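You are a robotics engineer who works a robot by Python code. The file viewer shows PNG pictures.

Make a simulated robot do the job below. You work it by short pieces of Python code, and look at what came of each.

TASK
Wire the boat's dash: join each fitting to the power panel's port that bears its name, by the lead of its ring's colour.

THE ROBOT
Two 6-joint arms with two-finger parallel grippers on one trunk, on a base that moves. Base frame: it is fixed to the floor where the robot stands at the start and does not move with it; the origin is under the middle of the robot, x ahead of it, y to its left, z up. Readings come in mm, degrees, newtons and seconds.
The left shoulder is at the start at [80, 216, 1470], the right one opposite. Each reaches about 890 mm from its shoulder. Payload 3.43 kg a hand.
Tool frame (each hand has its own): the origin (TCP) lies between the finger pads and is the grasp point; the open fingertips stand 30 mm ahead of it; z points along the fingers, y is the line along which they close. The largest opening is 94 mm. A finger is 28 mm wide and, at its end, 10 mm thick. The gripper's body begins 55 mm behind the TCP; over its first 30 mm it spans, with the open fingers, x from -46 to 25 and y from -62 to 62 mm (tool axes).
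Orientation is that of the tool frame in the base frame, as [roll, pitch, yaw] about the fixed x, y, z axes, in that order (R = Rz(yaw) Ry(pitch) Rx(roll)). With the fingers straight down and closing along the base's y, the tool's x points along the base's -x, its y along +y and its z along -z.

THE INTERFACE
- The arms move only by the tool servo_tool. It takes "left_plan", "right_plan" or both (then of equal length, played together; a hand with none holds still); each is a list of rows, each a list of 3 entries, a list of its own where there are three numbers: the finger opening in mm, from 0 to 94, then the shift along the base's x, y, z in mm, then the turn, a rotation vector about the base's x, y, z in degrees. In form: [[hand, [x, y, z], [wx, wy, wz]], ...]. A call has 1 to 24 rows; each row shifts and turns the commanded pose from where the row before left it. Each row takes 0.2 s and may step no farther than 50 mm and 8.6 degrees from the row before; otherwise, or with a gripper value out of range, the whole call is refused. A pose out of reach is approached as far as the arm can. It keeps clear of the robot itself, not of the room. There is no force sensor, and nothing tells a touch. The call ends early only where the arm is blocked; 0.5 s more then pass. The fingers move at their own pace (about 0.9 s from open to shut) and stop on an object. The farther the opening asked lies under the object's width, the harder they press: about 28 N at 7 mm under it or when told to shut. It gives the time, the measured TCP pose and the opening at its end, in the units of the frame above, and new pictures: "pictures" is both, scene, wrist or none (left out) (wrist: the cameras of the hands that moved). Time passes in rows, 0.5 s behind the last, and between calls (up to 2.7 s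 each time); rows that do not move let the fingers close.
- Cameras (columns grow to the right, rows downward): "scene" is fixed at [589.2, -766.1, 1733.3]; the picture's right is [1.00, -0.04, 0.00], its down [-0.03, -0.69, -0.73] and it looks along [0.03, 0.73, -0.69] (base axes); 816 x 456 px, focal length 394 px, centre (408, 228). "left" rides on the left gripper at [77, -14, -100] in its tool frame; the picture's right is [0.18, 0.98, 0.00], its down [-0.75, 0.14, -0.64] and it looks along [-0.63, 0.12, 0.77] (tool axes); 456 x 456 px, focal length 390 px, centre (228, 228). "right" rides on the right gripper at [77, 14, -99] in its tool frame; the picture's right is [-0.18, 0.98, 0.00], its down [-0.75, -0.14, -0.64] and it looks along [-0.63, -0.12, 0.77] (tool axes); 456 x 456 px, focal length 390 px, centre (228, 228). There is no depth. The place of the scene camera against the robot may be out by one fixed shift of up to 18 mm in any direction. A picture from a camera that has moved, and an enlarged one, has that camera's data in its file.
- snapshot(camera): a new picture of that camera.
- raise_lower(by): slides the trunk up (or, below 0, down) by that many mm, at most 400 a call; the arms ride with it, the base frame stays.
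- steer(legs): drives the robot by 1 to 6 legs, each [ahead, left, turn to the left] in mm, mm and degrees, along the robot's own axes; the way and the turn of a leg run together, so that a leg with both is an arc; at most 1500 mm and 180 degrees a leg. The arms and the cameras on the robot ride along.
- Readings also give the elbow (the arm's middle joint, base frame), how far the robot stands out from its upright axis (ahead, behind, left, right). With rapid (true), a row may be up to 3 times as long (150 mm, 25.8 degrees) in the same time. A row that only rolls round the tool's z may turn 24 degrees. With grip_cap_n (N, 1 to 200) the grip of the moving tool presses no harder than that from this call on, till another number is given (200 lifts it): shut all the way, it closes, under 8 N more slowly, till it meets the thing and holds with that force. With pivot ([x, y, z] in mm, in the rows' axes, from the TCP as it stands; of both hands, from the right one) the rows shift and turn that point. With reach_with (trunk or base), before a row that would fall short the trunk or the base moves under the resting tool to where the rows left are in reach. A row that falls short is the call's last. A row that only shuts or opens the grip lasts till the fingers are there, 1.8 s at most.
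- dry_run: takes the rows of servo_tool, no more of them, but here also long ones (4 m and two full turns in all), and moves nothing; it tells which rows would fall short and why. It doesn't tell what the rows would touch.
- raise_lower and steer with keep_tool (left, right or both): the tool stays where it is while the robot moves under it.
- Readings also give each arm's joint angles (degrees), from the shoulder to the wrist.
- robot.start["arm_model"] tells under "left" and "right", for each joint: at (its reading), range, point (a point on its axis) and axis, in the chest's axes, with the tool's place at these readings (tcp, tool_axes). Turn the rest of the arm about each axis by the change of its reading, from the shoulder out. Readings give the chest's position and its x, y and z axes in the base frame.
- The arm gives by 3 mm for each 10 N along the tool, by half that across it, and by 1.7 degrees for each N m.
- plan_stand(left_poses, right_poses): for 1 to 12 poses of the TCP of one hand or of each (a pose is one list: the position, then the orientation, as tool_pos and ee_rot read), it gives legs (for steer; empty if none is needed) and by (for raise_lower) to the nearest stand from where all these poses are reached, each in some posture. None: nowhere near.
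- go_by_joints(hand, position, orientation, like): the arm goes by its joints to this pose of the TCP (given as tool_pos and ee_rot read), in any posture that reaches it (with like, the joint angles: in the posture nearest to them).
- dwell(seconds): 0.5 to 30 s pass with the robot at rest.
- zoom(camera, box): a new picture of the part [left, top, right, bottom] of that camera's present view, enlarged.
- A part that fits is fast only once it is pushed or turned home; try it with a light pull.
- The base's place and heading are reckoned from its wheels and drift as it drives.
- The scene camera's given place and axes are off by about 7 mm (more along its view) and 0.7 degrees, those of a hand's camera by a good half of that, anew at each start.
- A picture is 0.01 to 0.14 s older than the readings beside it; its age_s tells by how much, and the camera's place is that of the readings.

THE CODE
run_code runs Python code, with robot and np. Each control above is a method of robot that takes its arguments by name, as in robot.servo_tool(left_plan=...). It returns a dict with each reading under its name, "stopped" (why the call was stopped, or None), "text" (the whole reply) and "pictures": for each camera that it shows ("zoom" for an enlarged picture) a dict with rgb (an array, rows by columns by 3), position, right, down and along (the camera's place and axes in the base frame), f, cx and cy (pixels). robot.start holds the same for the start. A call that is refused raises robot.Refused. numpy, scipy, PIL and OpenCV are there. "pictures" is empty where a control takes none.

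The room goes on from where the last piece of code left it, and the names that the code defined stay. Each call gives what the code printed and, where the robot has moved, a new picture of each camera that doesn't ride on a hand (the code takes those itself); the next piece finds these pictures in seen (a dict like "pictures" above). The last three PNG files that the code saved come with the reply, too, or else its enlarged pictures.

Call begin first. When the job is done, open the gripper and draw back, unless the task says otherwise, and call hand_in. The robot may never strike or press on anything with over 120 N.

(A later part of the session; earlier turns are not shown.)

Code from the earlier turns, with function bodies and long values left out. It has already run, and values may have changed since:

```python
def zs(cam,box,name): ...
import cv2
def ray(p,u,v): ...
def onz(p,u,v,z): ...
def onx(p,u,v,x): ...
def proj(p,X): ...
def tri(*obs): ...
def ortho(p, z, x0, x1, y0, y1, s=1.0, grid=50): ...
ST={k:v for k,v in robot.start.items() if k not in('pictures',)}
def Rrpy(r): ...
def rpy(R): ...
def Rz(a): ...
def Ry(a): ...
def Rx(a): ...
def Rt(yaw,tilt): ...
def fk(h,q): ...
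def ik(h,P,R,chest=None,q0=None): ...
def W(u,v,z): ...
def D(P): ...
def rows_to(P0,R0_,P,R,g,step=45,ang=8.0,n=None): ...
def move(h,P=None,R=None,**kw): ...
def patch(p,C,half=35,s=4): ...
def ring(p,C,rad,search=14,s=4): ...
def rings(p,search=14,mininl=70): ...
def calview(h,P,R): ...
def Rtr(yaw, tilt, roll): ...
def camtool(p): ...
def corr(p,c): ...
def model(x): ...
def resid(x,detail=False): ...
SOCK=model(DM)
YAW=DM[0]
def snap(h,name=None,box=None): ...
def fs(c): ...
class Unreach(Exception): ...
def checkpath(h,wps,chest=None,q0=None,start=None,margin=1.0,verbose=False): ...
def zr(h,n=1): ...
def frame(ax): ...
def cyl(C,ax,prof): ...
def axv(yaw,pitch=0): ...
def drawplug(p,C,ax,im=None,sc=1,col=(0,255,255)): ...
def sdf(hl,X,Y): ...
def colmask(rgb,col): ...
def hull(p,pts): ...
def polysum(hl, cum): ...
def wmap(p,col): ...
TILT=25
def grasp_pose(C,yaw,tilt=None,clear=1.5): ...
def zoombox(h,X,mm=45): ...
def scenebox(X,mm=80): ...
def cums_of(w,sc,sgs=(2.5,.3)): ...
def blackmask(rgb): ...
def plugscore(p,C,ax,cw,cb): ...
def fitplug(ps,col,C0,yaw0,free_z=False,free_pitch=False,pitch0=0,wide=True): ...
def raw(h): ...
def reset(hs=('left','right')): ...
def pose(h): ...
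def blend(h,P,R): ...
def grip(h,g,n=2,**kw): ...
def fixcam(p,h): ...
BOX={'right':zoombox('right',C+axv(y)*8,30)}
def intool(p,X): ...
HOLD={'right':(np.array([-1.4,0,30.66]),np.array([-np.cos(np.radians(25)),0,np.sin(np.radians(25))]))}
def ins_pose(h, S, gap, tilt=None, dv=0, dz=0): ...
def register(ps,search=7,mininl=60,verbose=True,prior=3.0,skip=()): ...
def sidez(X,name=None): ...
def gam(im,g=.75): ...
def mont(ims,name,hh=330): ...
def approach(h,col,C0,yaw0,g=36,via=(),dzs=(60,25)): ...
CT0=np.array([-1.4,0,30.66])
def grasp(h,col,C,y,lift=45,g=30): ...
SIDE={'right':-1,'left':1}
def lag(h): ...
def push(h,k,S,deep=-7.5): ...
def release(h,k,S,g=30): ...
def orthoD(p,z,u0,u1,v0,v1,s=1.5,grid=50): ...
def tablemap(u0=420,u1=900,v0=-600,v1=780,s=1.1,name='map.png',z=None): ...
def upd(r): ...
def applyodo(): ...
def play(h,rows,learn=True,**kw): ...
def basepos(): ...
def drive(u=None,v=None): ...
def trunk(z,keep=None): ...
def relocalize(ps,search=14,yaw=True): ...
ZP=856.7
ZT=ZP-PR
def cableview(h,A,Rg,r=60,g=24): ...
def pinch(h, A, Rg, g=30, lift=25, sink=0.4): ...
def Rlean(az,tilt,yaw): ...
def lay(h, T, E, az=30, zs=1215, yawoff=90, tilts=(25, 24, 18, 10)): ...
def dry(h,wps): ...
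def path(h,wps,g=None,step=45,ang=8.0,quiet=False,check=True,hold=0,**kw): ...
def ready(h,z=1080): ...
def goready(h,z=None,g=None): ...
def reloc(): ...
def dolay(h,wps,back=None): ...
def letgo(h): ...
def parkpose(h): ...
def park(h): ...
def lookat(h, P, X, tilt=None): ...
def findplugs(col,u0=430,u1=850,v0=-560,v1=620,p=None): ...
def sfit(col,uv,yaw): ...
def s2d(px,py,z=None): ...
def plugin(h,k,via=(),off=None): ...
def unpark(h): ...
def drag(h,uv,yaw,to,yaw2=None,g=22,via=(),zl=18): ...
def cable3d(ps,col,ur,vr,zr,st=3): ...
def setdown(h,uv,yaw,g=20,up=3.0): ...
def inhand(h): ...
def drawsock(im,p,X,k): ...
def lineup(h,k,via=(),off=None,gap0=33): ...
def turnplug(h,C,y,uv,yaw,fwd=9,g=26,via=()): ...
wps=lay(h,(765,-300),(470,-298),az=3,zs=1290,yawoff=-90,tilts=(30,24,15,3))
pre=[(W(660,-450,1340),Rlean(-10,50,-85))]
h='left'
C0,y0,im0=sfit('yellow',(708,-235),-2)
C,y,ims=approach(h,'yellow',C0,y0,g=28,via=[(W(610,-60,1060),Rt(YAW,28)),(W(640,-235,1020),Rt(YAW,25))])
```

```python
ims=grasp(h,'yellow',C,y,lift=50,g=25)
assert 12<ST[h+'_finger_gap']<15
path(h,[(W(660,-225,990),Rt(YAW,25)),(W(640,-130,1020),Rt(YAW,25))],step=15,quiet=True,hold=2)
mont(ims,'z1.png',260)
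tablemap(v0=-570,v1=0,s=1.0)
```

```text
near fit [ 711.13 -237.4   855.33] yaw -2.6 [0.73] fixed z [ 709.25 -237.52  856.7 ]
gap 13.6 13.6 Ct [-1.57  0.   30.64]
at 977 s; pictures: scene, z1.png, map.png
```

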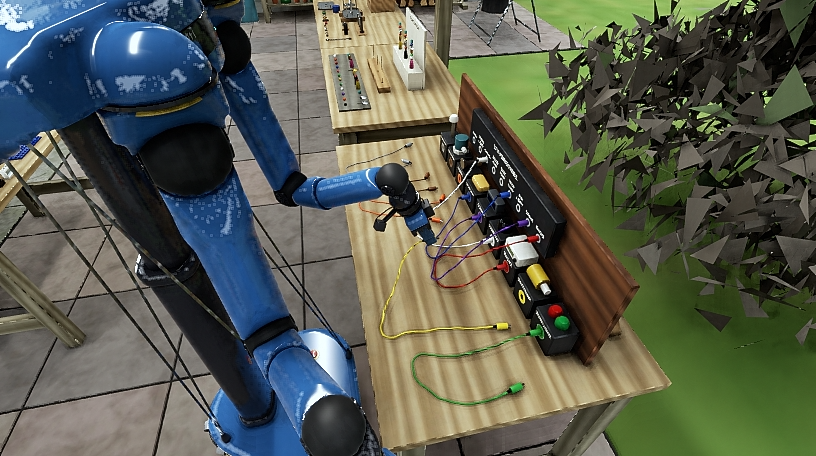

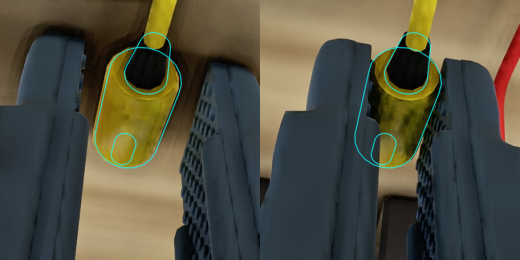

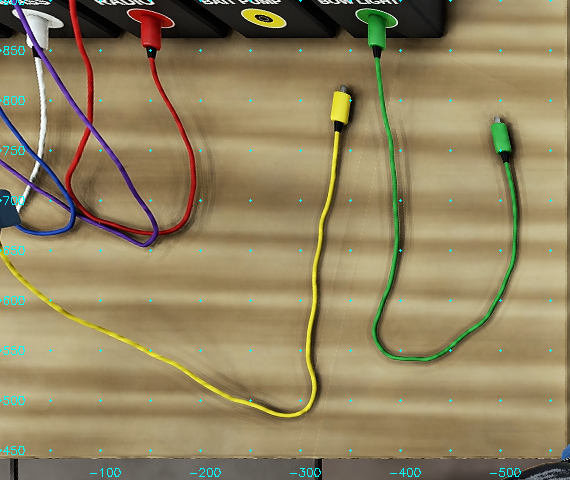

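```python
h='right'
C0,y0,im0=sfit('yellow',(792,-341),-7)
unpark(h)
C,y,ims=approach(h,'yellow',C0,y0,g=32)
ims+=grasp(h,'yellow',C,y,lift=38,g=28);mont([im0]+ims,'z1.png',240)
assert 12<ST[h+'_finger_gap']<15
ok,S=plugin(h,'F8')
```

```text
scene fit [ 790.71 -342.72  856.7 ] yaw -7.1 [0.88]
fit 60 [ 790.79 -342.85  856.7 ] yaw -7.9 [0.85] | free z [ 789.81 -342.63  857.86] [0.84]
fit 25 [ 790.68 -342.7   856.7 ] yaw -8.3 [0.8] | free z [ 791.25 -342.83  856.23] [0.81]
near fit [ 798.63 -345.68  848.05] yaw -10.5 [0.62] fixed z [ 788.43 -342.68  856.7 ]
gap 13.5 13.5 Ct [-1.57  0.   30.64]
reg [('F8', 90, np.float64(18.2))] -> [-0.05  0.93 -1.08] res [-0.   0.  -0.1]
reg [('F9', 77, np.float64(18.23))] -> [-0.21  0.56 -0.96] res [-0.  0.  0.]
lag at 0, deep, pull, rest [4.6 8.7 0.2 2.1] side [-1.25  0.58] gap 13.5
pushed F8 False
at 997 s; pictures: scene, z1.png, z2.png
```

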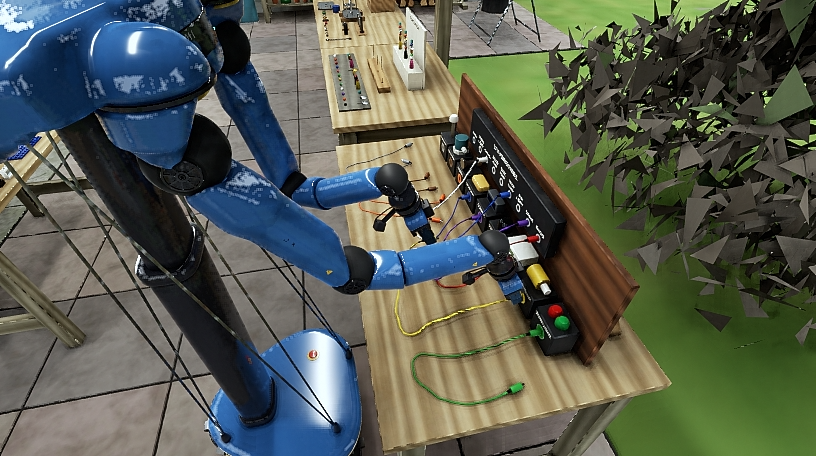

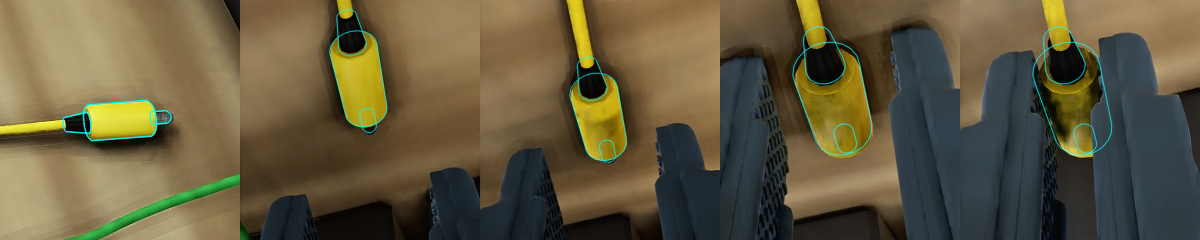

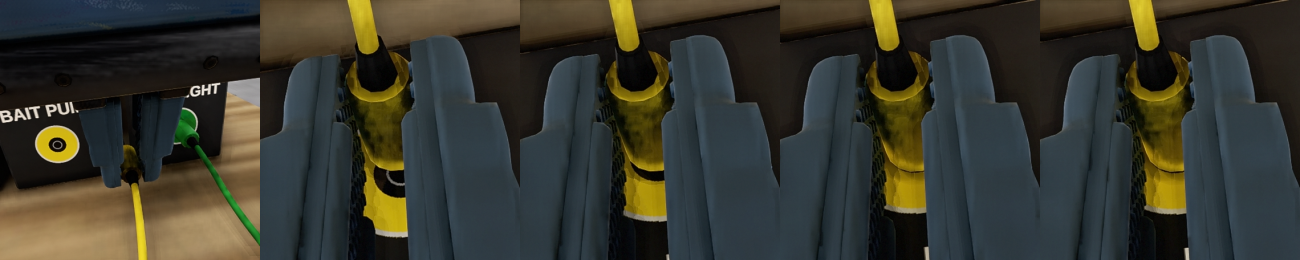

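```python
ims=[];out=[]
for gap in(4.2,-4,1.5):
    P,R=ins_pose(h,S,gap);play(h,rows_to(*pose(h),P,R,0,2.5)+[[0,[0,0,0],[0,0,0]]]*2,learn=False)
    out.append(lag(h));ims.append(gam(snap(h,box=BOX[h])['rgb']))
print(np.round(out,1))
if out[0]<-1: ims+=release(h,'F8',S)
mont(ims,'z1.png',280)
```

```text
[-3.8  4.1 -1.2]
at 1003 s; pictures: scene, z1.png
```

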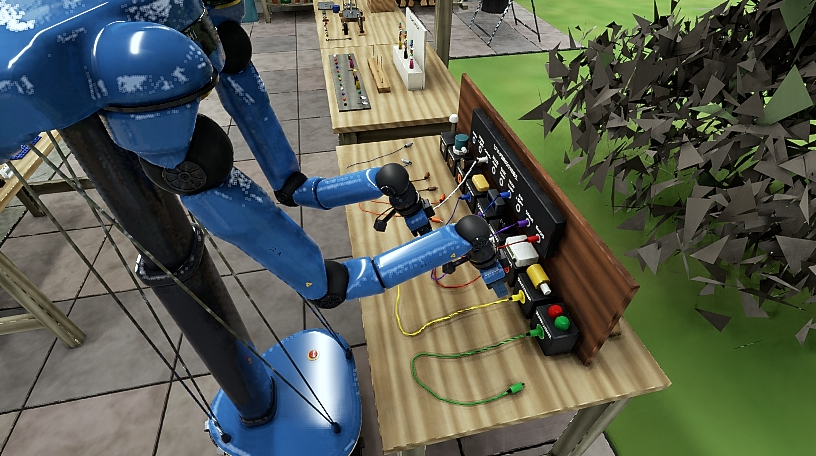

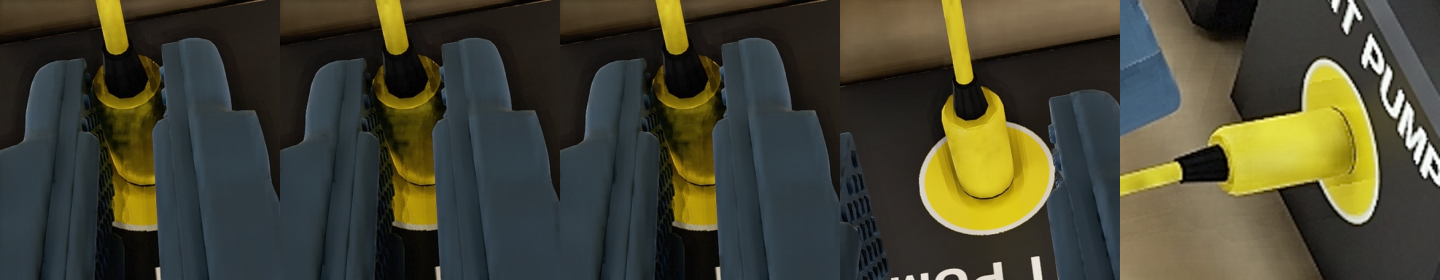

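```python
move(h,W(700,-350,1050),Rt(YAW,32),quiet=True)
park('right')
h='left'
path(h,[(W(700,-50,1060),Rt(YAW,28)),(W(790,40,1065),Rt(YAW,25))],step=20,quiet=True,hold=2)
mont([snap('scene',box=[400,160,580,340])['rgb'][:,150:660],inhand(h)],'z1.png',456)
```

```text
at 1011 s; pictures: scene, z1.png
```

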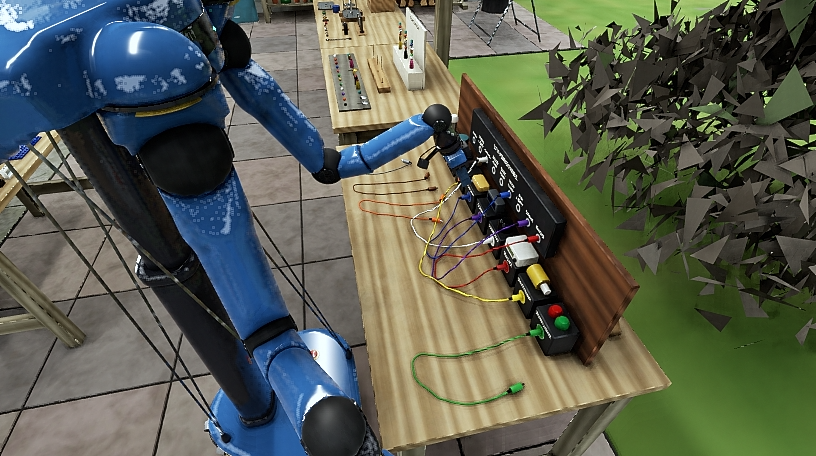

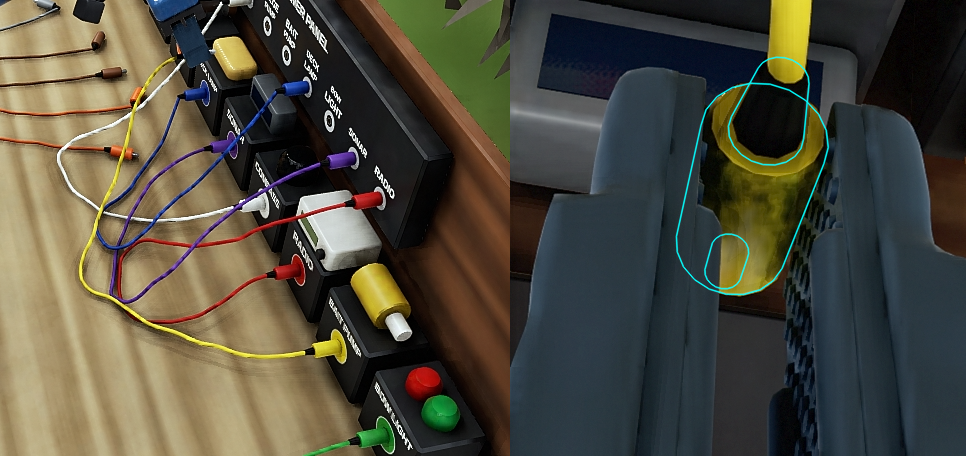

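```python
def push(h,k,S,deep=-7.5):
    ims=[]
    P,R=ins_pose(h,S,0)
    move(h,*ins_pose(h,S,10),learn=False,step=10,quiet=True)
    play(h,rows_to(*pose(h),P,R,0,2.5)+[[0,[0,0,0],[0,0,0]]],learn=False)
    l0=lag(h);ims.append(gam(snap(h,box=BOX[h])['rgb']))
    if l0>6.6:
        print('lag at 0 too large',l0,D(raw(h)[0]-P));ims.append(sidez(SOCK[k]))
        move(h,*ins_pose(h,S,13),learn=False,step=5,quiet=True);return False,ims
    def go(gap):
        P,R=ins_pose(h,S,gap);play(h,rows_to(*pose(h),P,R,0,2.5)+[[0,[0,0,0],[0,0,0]]]*2,learn=False);return lag(h)
    l1=go(deep);ims.append(gam(snap(h,box=BOX[h])['rgb']))
    seat=float(np.clip(deep+l1,-3,2))
    l2=go(seat+3);ims.append(gam(snap(h,box=BOX[h])['rgb']))
    l3=go(seat+.5)
    print('lag at 0, deep, pull, rest',np.round([l0,l1,l2,l3],1),'seat',round(seat,1),'gap',ST[h+'_finger_gap'])
    return (l1<-deep+1.6 and l2<-1.2),ims
ok,S=plugin(h,'P5')
move(h,W(740,120,1120),Rt(YAW,33),quiet=True,g=60)
goready('left',1080,60)
tablemap(v0=-570,v1=0,s=1.0)
```

```text
reg [('P3', 70, np.float64(11.98)), ('P5', 90, np.float64(12.01))] -> [2.08 0.16 0.46] res [ 0.2 -0.5 -0.  -0.2  0.5  0.2]
reg [('P4', 90, np.float64(12.11)), ('P6', 68, np.float64(12.06))] -> [0.82 0.66 0.1 ] res [ 0.2 -0.3  0.4 -0.2  0.3 -0.1]
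lag at 0, deep, pull, rest [ 2.9  4.2 -3.  -0.6] seat -3.0 gap 13.6
pushed P5 True
at 1027 s; pictures: scene, z2.png, map.png
```

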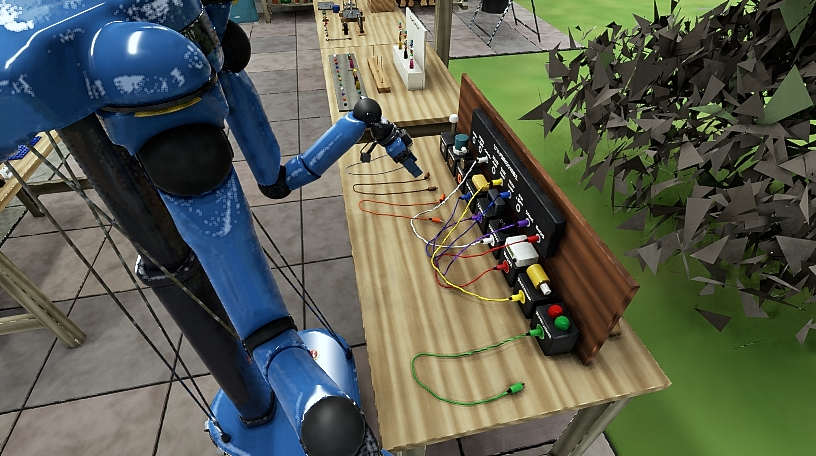

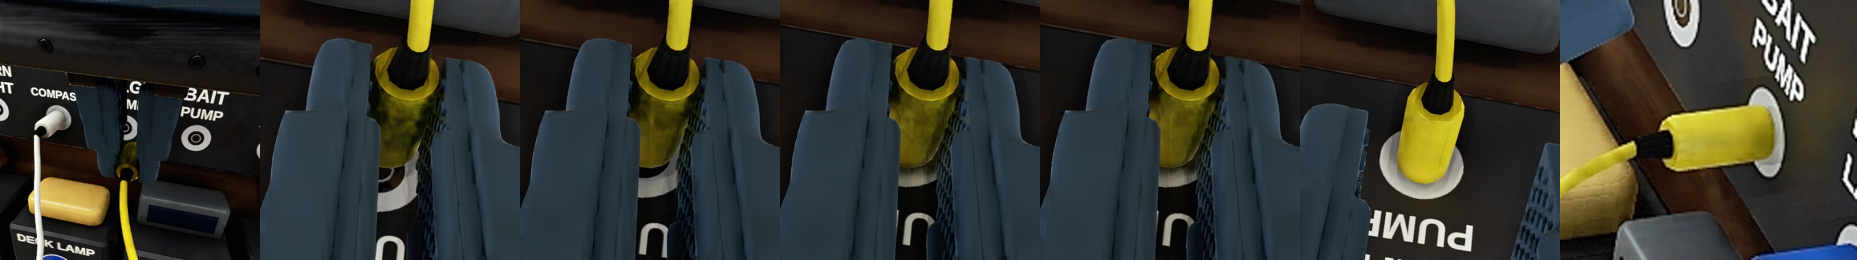

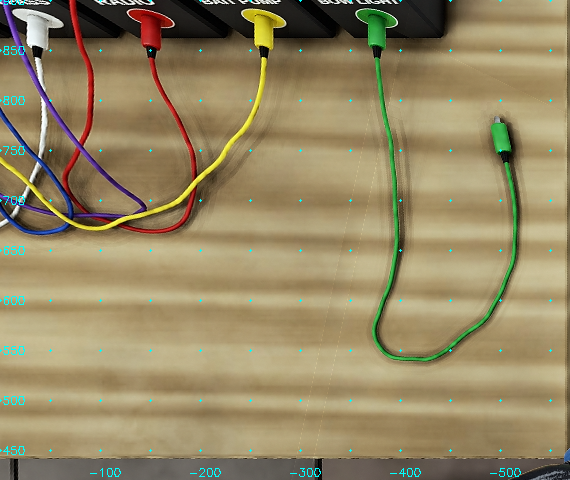

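```python
h='right'
C0,y0,im0=sfit('green',(762,-502),8)
unpark(h)
C,y,ims=approach(h,'green',C0,y0,g=34)
ims+=grasp(h,'green',C,y,lift=60,g=28);mont([im0]+ims,'z1.png',240)
assert 12<ST[h+'_finger_gap']<15
def lineup2(h,k,via=()):
    path(h,list(via)+[ins_pose(h,SOCK[k],75,dv=SIDE[h]*58,dz=32)],quiet=True,step=22);upd(robot.dwell(seconds=1.0))
    pa=snap(h);t1,n1=register([pa])
    path(h,[ins_pose(h,SOCK[k]+t1,75,dz=25),ins_pose(h,SOCK[k]+t1,50),ins_pose(h,SOCK[k]+t1,25)],learn=False,quiet=True,step=15);upd(robot.dwell(seconds=1.0))
    pb=snap(h);t2,n2=register([pb])
    return t1,t2,[pa['rgb'][::-1,::-1],pb['rgb'][::-1,::-1]]
t1,t2,ims=lineup2(h,'P7',via=[(W(740,-450,1030),Rt(YAW,25)),(W(740,-280,1080),Rt(YAW,28))])
p=snap(h,box=BOX[h])
mont(ims+[drawsock(gam(p['rgb']),p,SOCK['P7']+t1,'P7'),drawsock(gam(p['rgb']),p,SOCK['P7']+t2,'P7')],'z2.png',400)
```

```text
scene fit [ 759.7  -502.56  856.7 ] yaw 12.2 [0.89]
fit 60 [ 757.66 -501.65  856.7 ] yaw 12.2 [0.85] | free z [ 757.94 -501.61  856.34] [0.85]
fit 25 [ 758.63 -501.51  856.7 ] yaw 12.2 [0.83] | free z [ 759.56 -501.39  855.88] [0.84]
near fit [ 760.48 -501.35  854.99] yaw 11.9 [0.83] fixed z [ 758.28 -501.6   856.7 ]
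gap 13.6 13.6 Ct [-1.57  0.   30.64]
reg [('P7', 90, np.float64(12.2))] -> [-1.11 -0.19 -1.68] res [0. 0. 0.]
reg [('P6', 66, np.float64(12.13)), ('P8', 68, np.float64(12.14))] -> [-0.26  0.21 -2.48] res [ 0.2  1.5 -0.1 -0.2 -1.4 -0. ]
at 1048 s; pictures: scene, z1.png, z2.png
```

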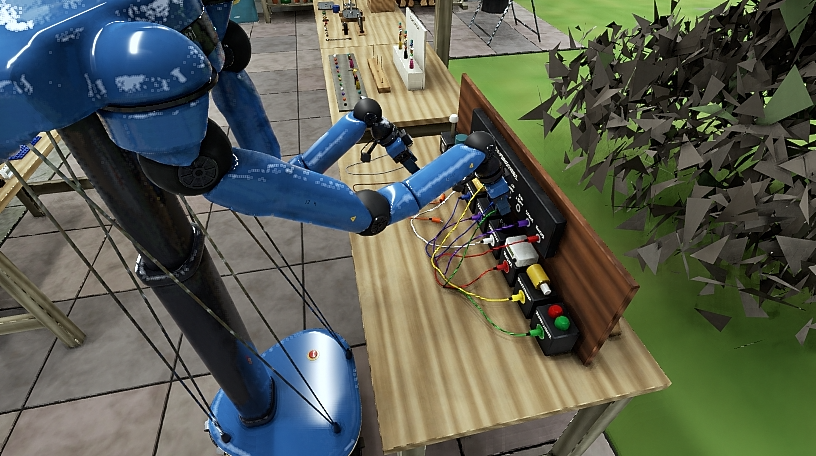

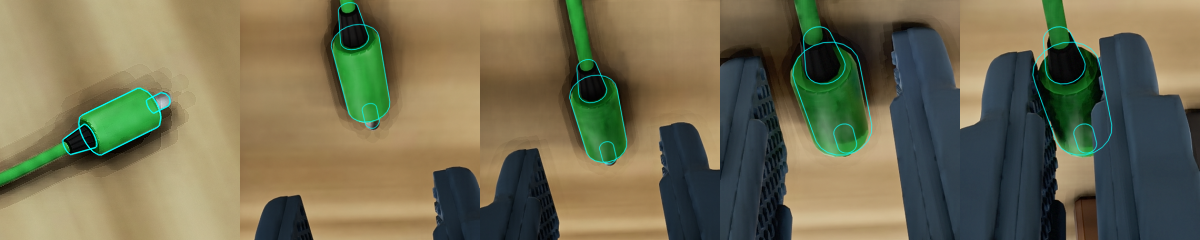

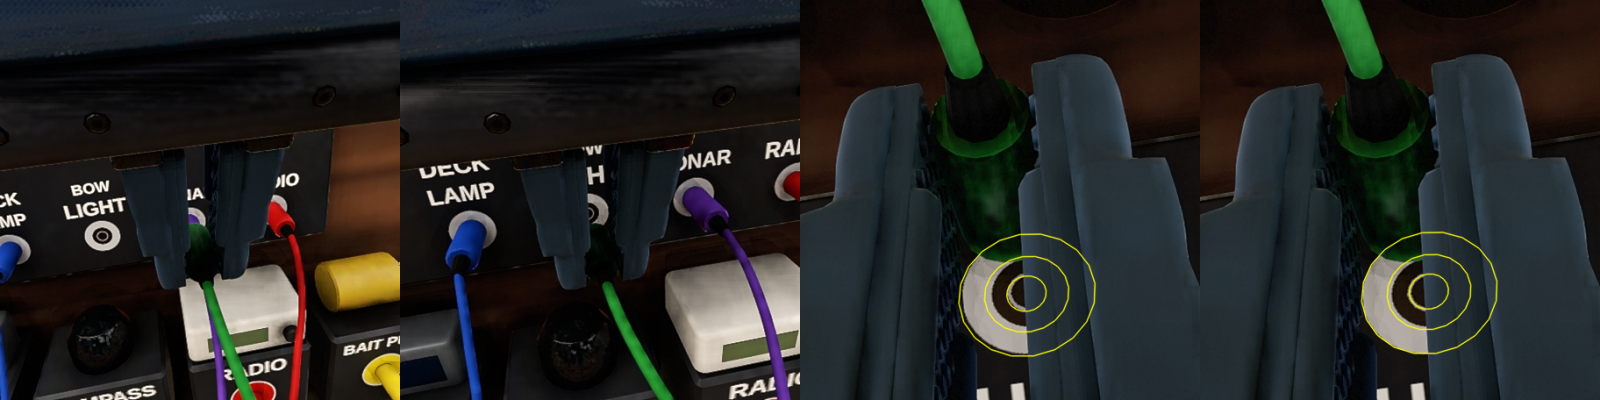

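```python
Ct,axt=HOLD[h];HOLD[h]=(Ct+axt*0.8,axt)
S=SOCK['P7']+t2
move(h,*ins_pose(h,S,13),hold=1,learn=False,step=10,quiet=True)
ok,ims=push(h,'P7',S);print(ok)
if ok: ims+=release(h,'P7',S,g=28)
mont(ims,'z1.png',260)
```

```text
lag at 0, deep, pull, rest [ 2.3  4.4 -2.6 -0.2] seat -3.0 gap 13.6
True
at 1057 s; pictures: scene, z1.png
```

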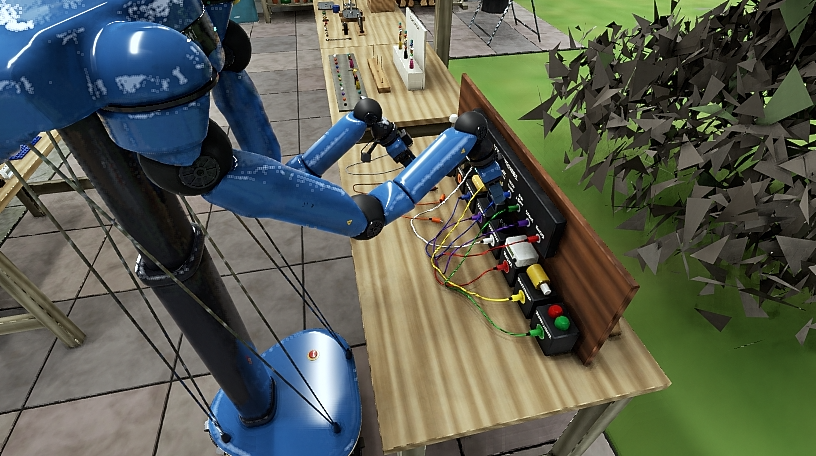

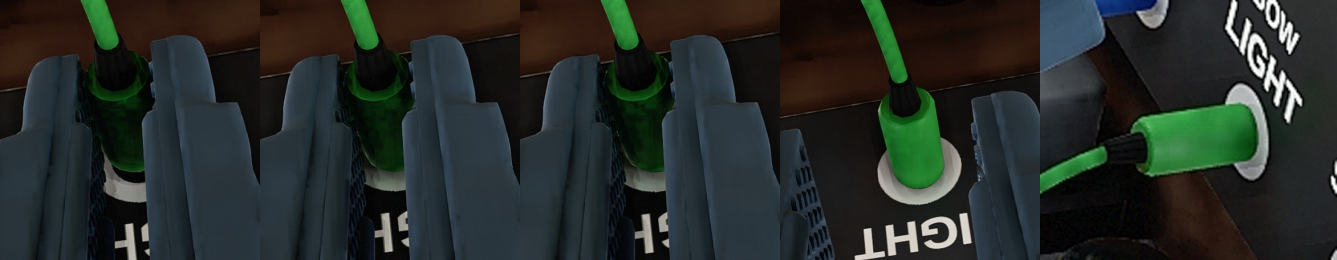

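```python
move(h,W(720,-200,1130),Rt(YAW,35),quiet=True,g=60)
trunk(1490)
goready('right',1110,60);goready('left',1110,60)
drive(160,270);reloc()
move('right',W(620,50,1050),Rt(YAW+25,22),quiet=True,g=94,hold=1)
pA=snap('right')
park('right')
tablemap(v0=-50,v1=630,s=1.4)
pS=snap('scene',box=[390,170,520,260])
X=cable3d([pA,pS],'white',(600,860),(0,200),(858,1030),2)
for u in range(620,860,20):
    s=X[(X[:,0]>=u)&(X[:,0]<u+4)]
    if len(s):
        o=s[np.argsort(s[:,1])];br=np.where(np.diff(o[:,1])>8)[0]+1
        print(u,[g.mean(0)[1:].round().tolist() for g in np.split(o,br)])
mont([pA['rgb'][::-1,::-1]],'z1.png',400)
```

```text
trunk 1491.5999999999997
base at [ 159.55  260.92 1490.4 ]
reloc ['F1', 'F2', 'P2', 'F5', 'F6'] [ 0.98 -6.96 -0.19] yaw -0.07 rms 0.43
660 [[17.0, 959.0], [93.0, 878.0]]
680 [[43.0, 938.0], [101.0, 882.0]]
700 [[54.0, 929.0], [102.0, 886.0]]
720 [[17.0, 981.0], [70.0, 926.0], [102.0, 892.0], [159.0, 1000.0]]
740 [[30.0, 978.0], [58.0, 877.0], [87.0, 920.0], [105.0, 901.0]]
760 [[22.0, 969.0], [48.0, 982.0], [63.0, 860.0], [109.0, 911.0]]
780 [[11.0, 1011.0], [41.0, 968.0], [104.0, 933.0]]
800 [[117.0, 924.0]]
820 [[41.0, 990.0], [113.0, 925.0], [135.0, 944.0]]
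840 [[44.0, 893.0], [111.0, 934.0], [141.0, 981.0], [167.0, 935.0]]
at 1070 s; pictures: scene, map.png, z1.png
```

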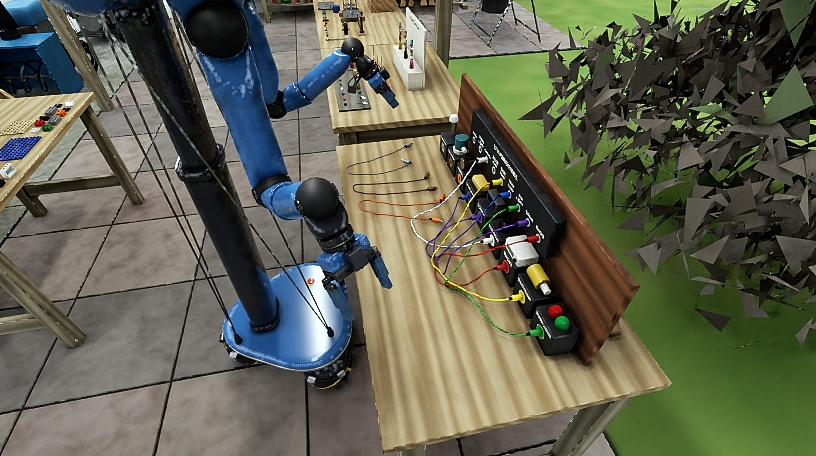

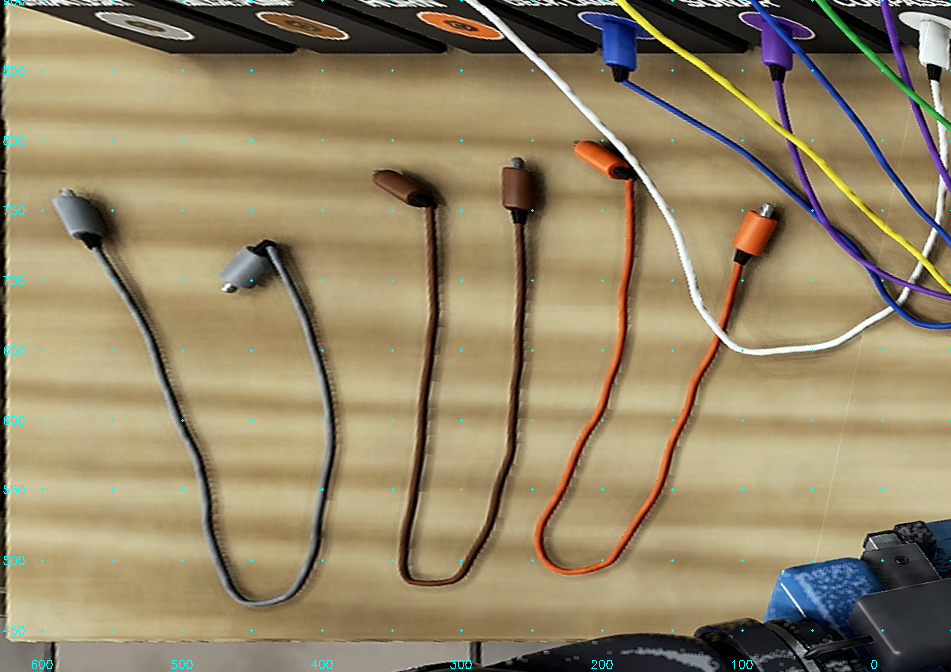

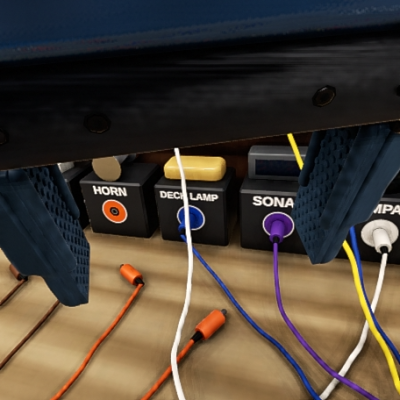

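```python
h='left'
trunk(1430)
C0,y0,im0=sfit('grey',(748,578),25)
C,y,ims=approach(h,'grey',C0,y0,g=34)
mont([im0]+ims,'z1.png',300)
```

```text
trunk 1433.1999999999998
scene fit [743.26 567.2  856.7 ] yaw 31.5 [0.54]
fit 60 [745.33 567.45 856.7 ] yaw 26.9 [0.87] | free z [745.17 567.34 856.91] [0.87]
fit 25 [746.59 567.92 856.7 ] yaw 26.9 [0.84] | free z [746.98 568.18 856.28] [0.85]
at 1074 s; pictures: scene, z1.png
```

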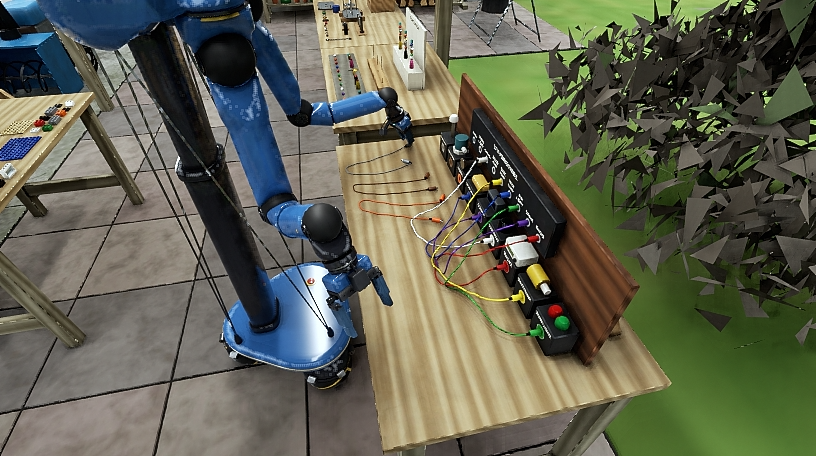

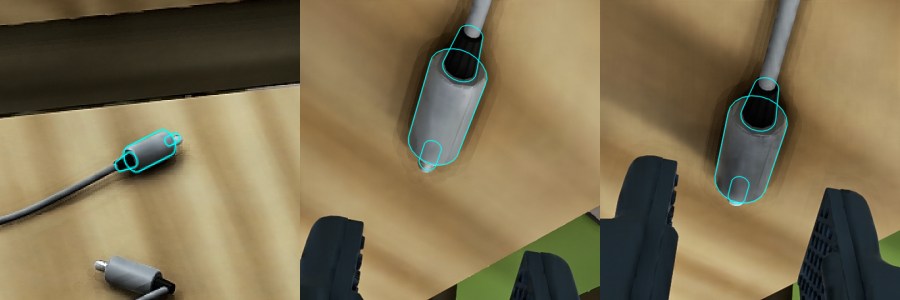

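```python
P,R=pose(h);move(h,P+[0,0,60],R,quiet=True)
C0,y0,im0=sfit('grey',(710,456),135)
C,y,ims=approach(h,'grey',C0,y0,g=32,via=[(W(720,470,990),Rt(YAW+80,25))])
mont([im0]+ims,'z1.png',300)
```

```text
scene fit [707.81 447.72 856.7 ] yaw 134.6 [0.65]
fit 60 [708.81 447.61 856.7 ] yaw 138.7 [0.85] | free z [709.18 447.31 857.27] [0.84]
fit 25 [708.86 447.89 856.7 ] yaw 139.0 [0.81] | free z [709.01 447.78 856.86] [0.81]
at 1079 s; pictures: scene, z1.png
```

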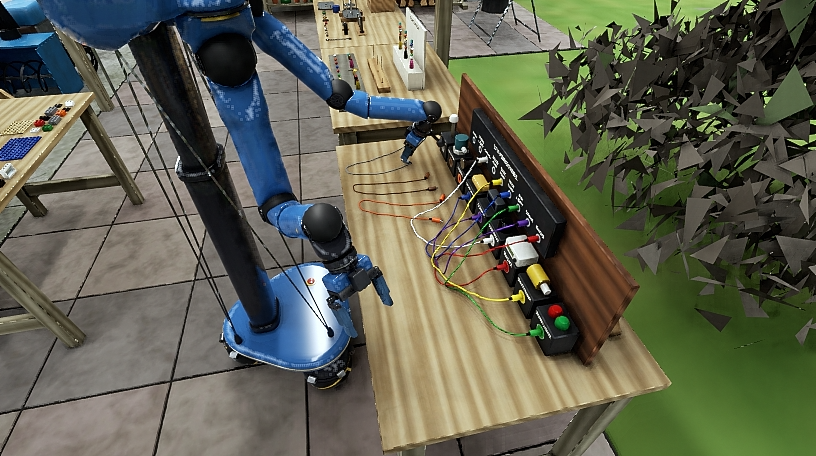

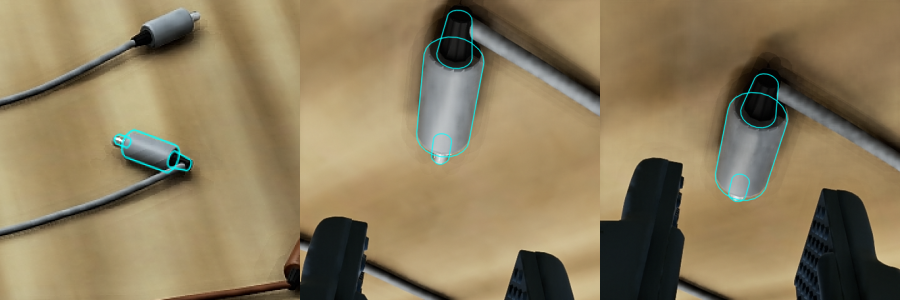

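```python
C2,y2=turnplug(h,C,y,(748,440),12,fwd=11,g=24,via=[(W(725,440,905),Rt(YAW+75,25))])
C,y,ims=approach(h,'grey',C2,y2,g=34,dzs=(45,25))
mont(ims,'z1.png',300)
```

```text
gap 13.2
fit 45 [748.29 440.04 856.7 ] yaw 13.3 [0.86] | free z [748.34 440.07 856.64] [0.86]
fit 25 [748.36 439.77 856.7 ] yaw 13.6 [0.83] | free z [748.5  439.82 856.57] [0.83]
at 1093 s; pictures: scene, z1.png
```

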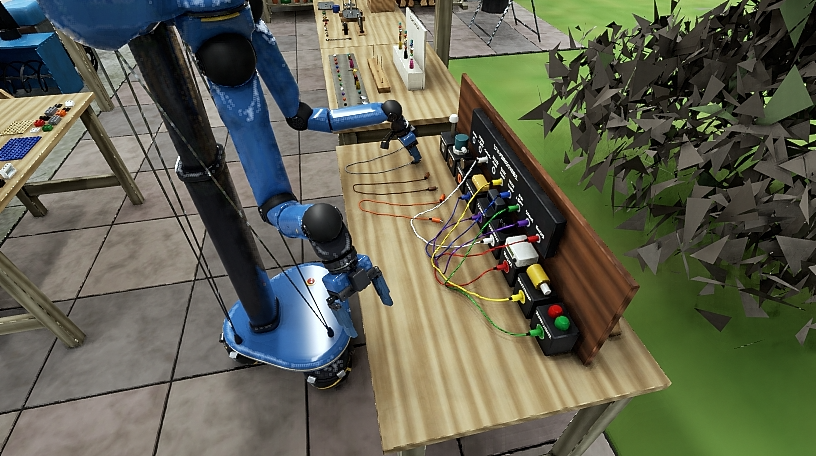

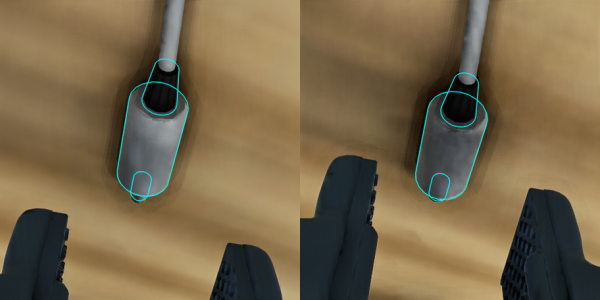

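```python
def grasp(h,col,C,y,lift=45,g=30):
    Pg,Rg=grasp_pose(C,y)
    move(h,Pg+[0,0,9],Rg,g=g,hold=1,quiet=True,step=20)
    pp=snap(h,box=zoombox(h,C,35))
    o=fitplug([pp],col,C,y,True,wide=False);o1=fitplug([pp],col,C,y,wide=False)
    print('near fit',D(o[0]),'yaw %.1f'%(o[1]-YAW),o[3],'fixed z',D(o1[0]))
    if np.linalg.norm(o1[0]-C)<4 and o1[3][0]>.65 and abs(o[0][2]-ZP)<2.5:
        C=(o[0]+o1[0])/2;y=(y+o1[1])/2
    Pg,Rg=grasp_pose(C,y);Pg[2]+=C[2]-ZP
    move(h,Pg,Rg,step=5,hold=1,quiet=True,learn=False)
    BOX[h]=zoombox(h,Pg+Rg@CT0+axv(y)*8,30)
    g0=snap(h,box=BOX[h])
    Ct=intool(g0,C);Ct[1]=0;axt=np.array([-np.cos(np.radians(TILT)),0,np.sin(np.radians(TILT))])
    grip(h,0,1);gp=grip(h,0,1)
    move(h,Pg+[0,0,lift],Rg,step=15,hold=1,quiet=True)
    g2=snap(h,box=BOX[h]);print('gap',gp,ST[h+'_finger_gap'])
    HOLD[h]=(Ct,axt)
    return [gam(drawplug(g_,g_['tool'][0]+g_['tool'][1]@Ct,g_['tool'][1]@axt)) for g_ in(g0,g2)]
ims=grasp(h,'grey',C,y,lift=40,g=28);mont(ims,'z1.png',260)
assert 12<ST[h+'_finger_gap']<15
ok,S=plugin(h,'F1')
if ok:
    move(h,W(690,520,1070),Rt(YAW,33),quiet=True,g=60)
    tablemap(v0=50,v1=630,s=1.2)
```

```text
near fit [753.63 442.54 852.24] yaw 14.4 [0.68] fixed z [747.79 440.44 856.7 ]
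gap 13.6 13.6
reg [('F1', 90, np.float64(17.88))] -> [ 2.94  0.38 -0.31] res [ 0.  -0.  -0.2]
reg [] -> [0. 0. 0.] res []
lag at 0, deep, pull, rest [ 3.1  5.8 -2.5 -0.1] seat -1.7 gap 13.6
pushed F1 True
at 1114 s; pictures: scene, z1.png, z2.png, map.png
```

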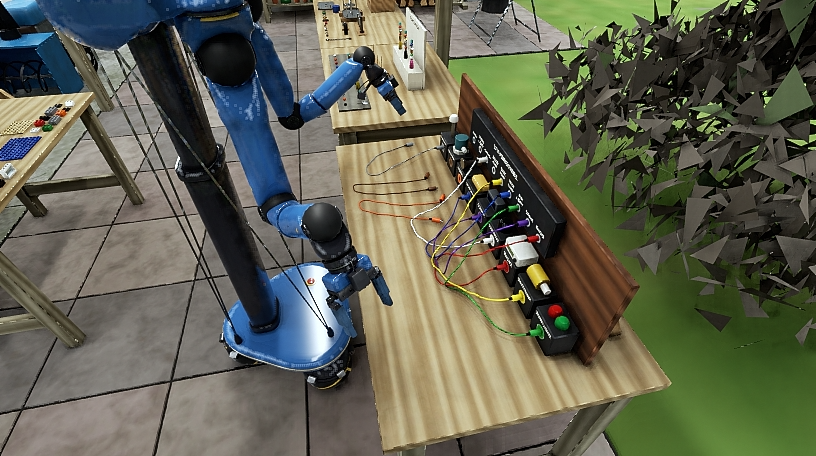

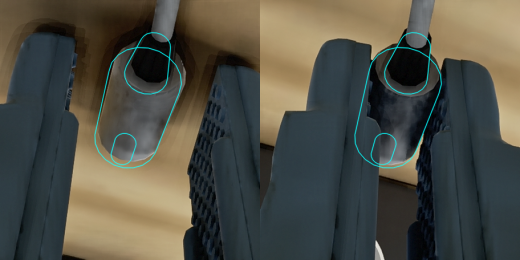

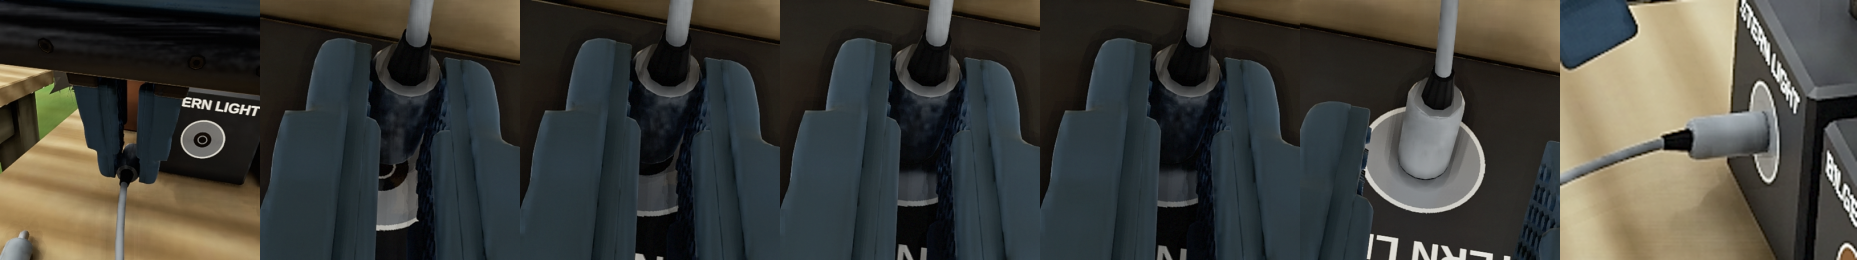

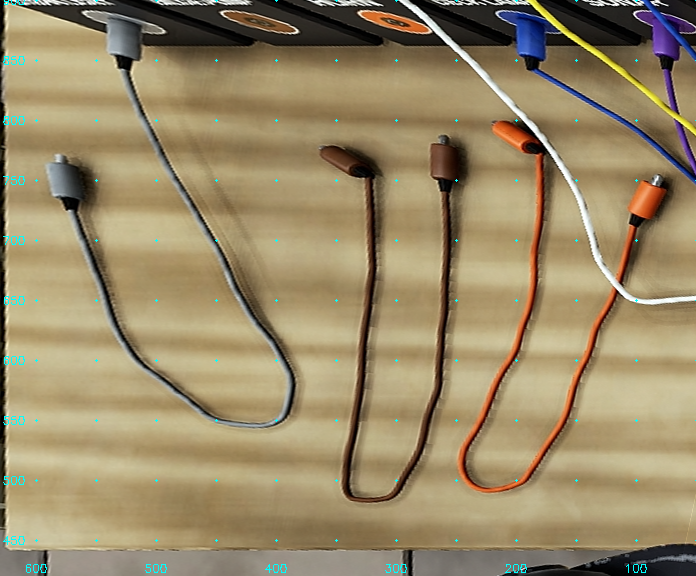

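```python
C0,y0,im0=sfit('brown',(765,340),60)
if np.linalg.norm(D(C0)[:2]-[765,336])>10: C0,y0=W(764,335,ZP),YAW+60
C,y,ims=approach(h,'brown',C0,y0,g=34,dzs=(60,))
pp=snap(h,box=zoombox(h,C0,40))
mont([im0]+ims+[(colmask(pp['rgb'],'brown')[...,None]*np.ones(3)*255).astype(np.uint8)],'z1.png',330)
uv=proj(pp,C0).astype(int);hsv=cv2.cvtColor(pp['rgb'],cv2.COLOR_RGB2HSV).astype(float)*[2,1/255,1/255]
print(hsv[uv[1],uv[0]-70:uv[0]+70:7].round(2).tolist())
```

```text
scene fit [763.76 336.06 856.7 ] yaw 61.0 [0.56]
fit 60 [764.38 336.6  856.7 ] yaw 59.6 [0.84] | free z [764.87 337.78 855.21] [0.86]
[[34.0, 0.55, 0.26], [34.0, 0.63, 0.18], [36.0, 0.71, 0.13], [18.0, 0.7, 0.04], [24.0, 0.78, 0.22], [22.0, 0.91, 0.17], [22.0, 0.85, 0.18], [22.0, 0.76, 0.22], [22.0, 0.68, 0.28], [22.0, 0.64, 0.31], [24.0, 0.64, 0.34], [22.0, 0.6, 0.36], [22.0, 0.47, 0.47], [22.0, 0.38, 0.55], [22.0, 0.51, 0.47], [22.0, 0.6, 0.44], [24.0, 0.61, 0.45], [36.0, 0.43, 0.47], [38.0, 0.4, 0.56], [38.0, 0.41, 0.57]]
at 1116 s; pictures: scene, z1.png
```

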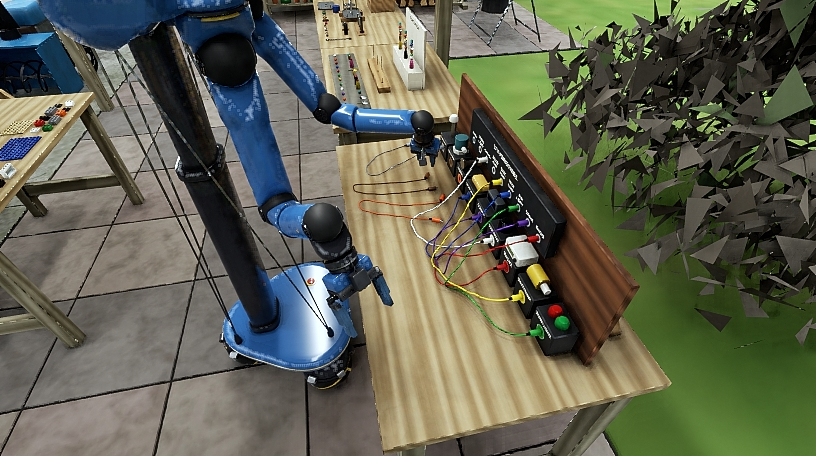

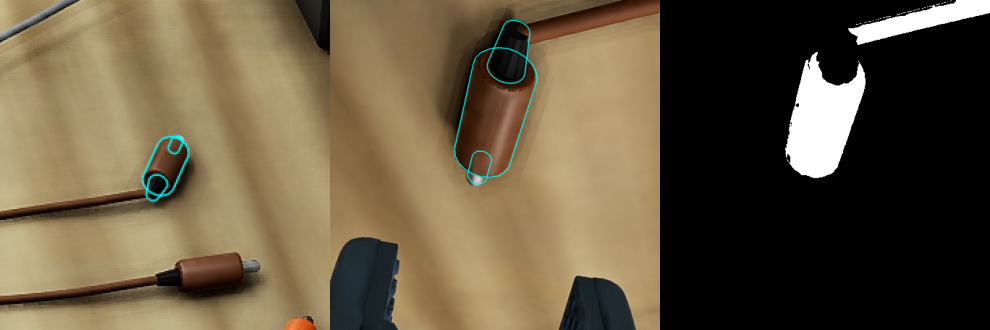

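```python
C,y,ims=approach(h,'brown',C,y,g=32,dzs=(40,22))
ims+=grasp(h,'brown',C,y,lift=42,g=28);mont(ims,'z1.png',260)
assert 12<ST[h+'_finger_gap']<15
ok,S=plugin(h,'F2',off=52)
if ok:
    move(h,W(690,500,1070),Rt(YAW,33),quiet=True,g=60)
    tablemap(v0=50,v1=630,s=1.2)
```

```text
fit 40 [764.75 336.75 856.7 ] yaw 59.7 [0.8] | free z [765.5  338.42 854.92] [0.83]
fit 22 [764.44 335.62 856.7 ] yaw 59.8 [0.75] | free z [765.69 338.37 854.19] [0.8]
near fit [766.33 340.17 854.45] yaw 59.9 [0.64] fixed z [764.97 337.17 856.7 ]
gap 13.2 13.2
reg [('F2', 90, np.float64(17.96))] -> [ 2.2   0.52 -0.9 ] res [-0.  -0.  -0.2]
reg [('F1', 76, np.float64(17.96))] -> [ 1.11 -0.45 -1.07] res [ 0.   0.  -0.4]
lag at 0, deep, pull, rest [ 4.4  7.7 -2.5 -0.1] seat 0.2 gap 13.5
pushed F2 True
at 1140 s; pictures: scene, z1.png, z2.png, map.png
```

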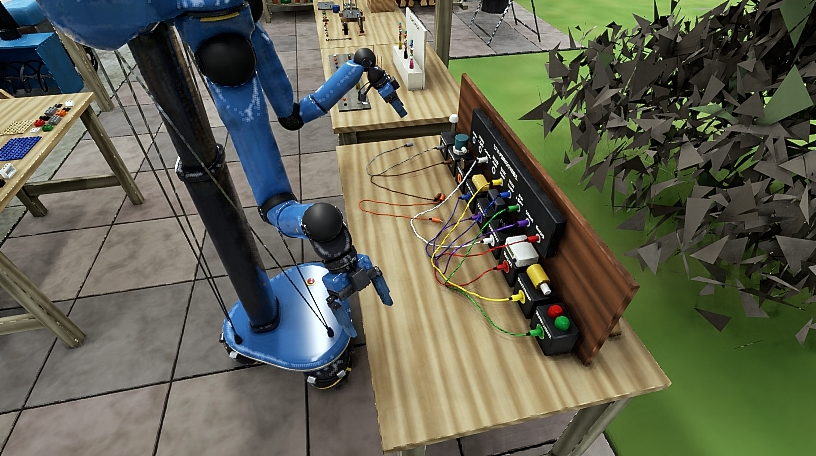

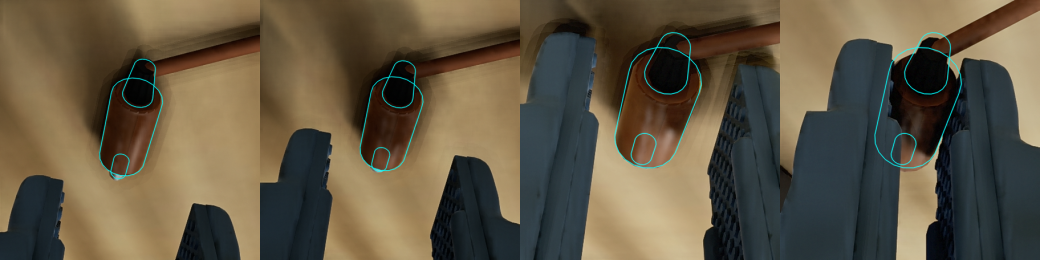

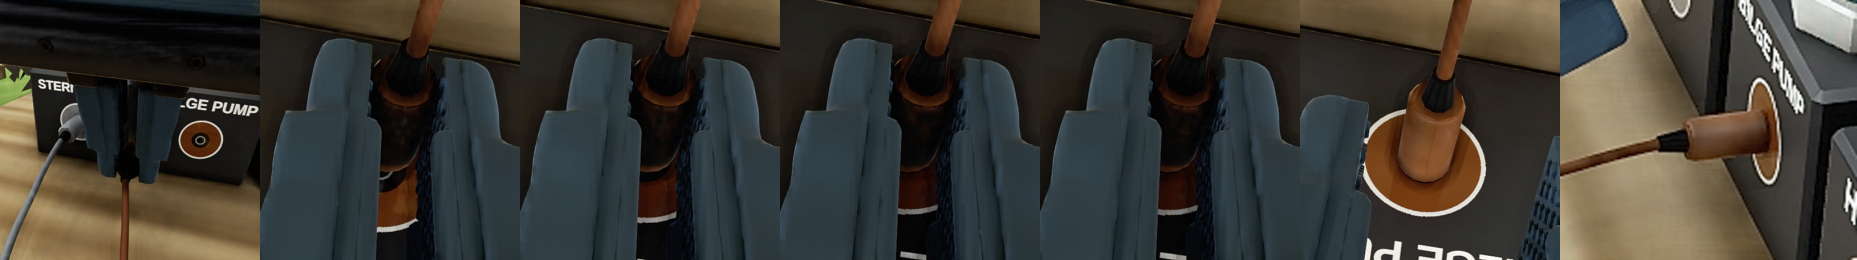

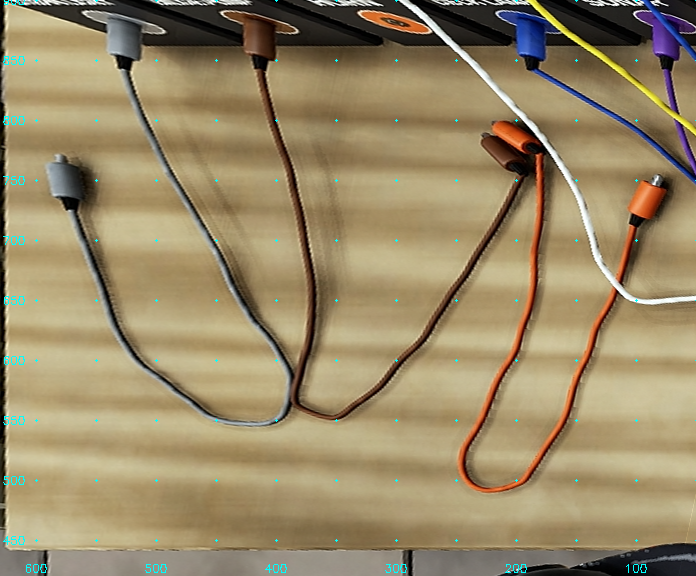

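```python
h='right'
trunk(1490);goready('left',1110,60)
unpark(h)
drive(70,300);reloc()
A=W(493,216,ZT+2);Rl=Rt(YAW-88,0)
path(h,[(W(530,190,1000),Rlean(15,15,-50)),(A+[0,0,28+50],Rl)],g=28,hold=1,quiet=True)
mont(cableview(h,A,Rl,g=28),'z1.png',330)
lift=[(W(470,225,1000),Rlean(20,10,-88)),(W(500,230,1100),Rlean(20,32,-88)),(W(590,230,1200),Rlean(20,42,-88)),(W(640,220,1300),Rlean(20,50,-88))]
print(checkpath(h,lift),dry(h,lift)['text'])
```

```text
trunk 1485.9999999999998
base at [  69.21  298.07 1485.9 ]
reloc ['F1', 'F2', 'F3', 'P4', 'F5', 'P5'] [ 2.66 -0.15 -0.19] yaw -0.27 rms 0.89
(True, 'ok', array([ -13.36,   23.13,    0.  ,  129.6 ,    4.67, -102.84,  105.21])) every row is in reach
at 1152 s; pictures: scene, z1.png
```

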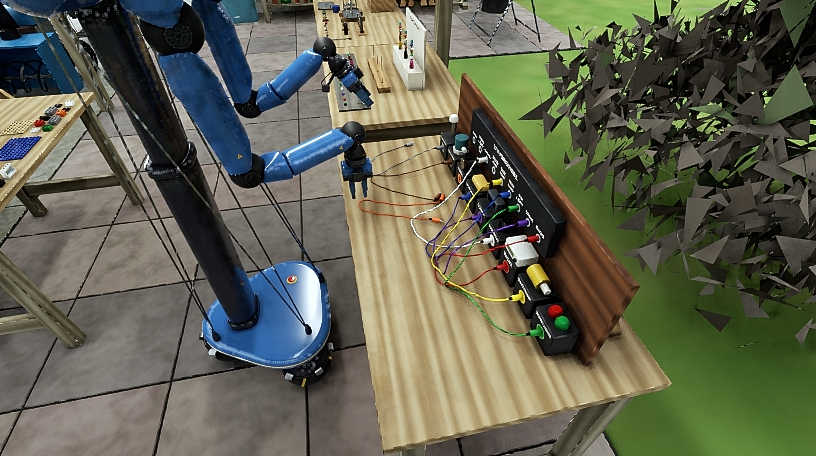

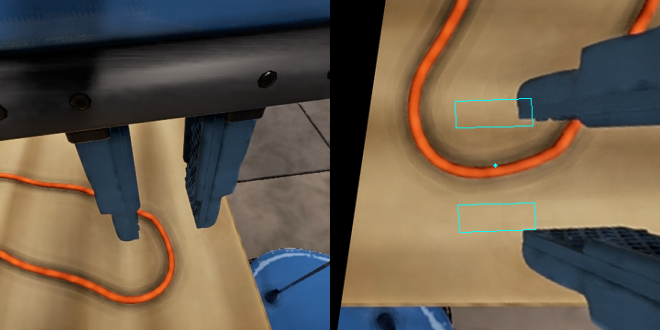

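```python
A=W(492,216,ZT+2);Rl=Rt(YAW-85,0)
ims=pinch(h,A,Rl,g=28)
assert 1.5<ST[h+'_finger_gap']<6
bx=[350,140,500,260];ims=[]
for w in lift:
    path(h,[w],step=15,ang=5,quiet=True);ims.append(snap('scene',box=bx)['rgb'][:,130:690])
mont(ims[1:],'z1.png',380)
```

```text
right at [490.8  216.25 880.2 ] err [-1.2   0.25  1.4 ] ang 0.11 gap 27.8 q [-21.   2.   0.  87.   0. -90. 107.]
gap 2.9
gap 2.9
at 1164 s; pictures: scene, z1.png
```

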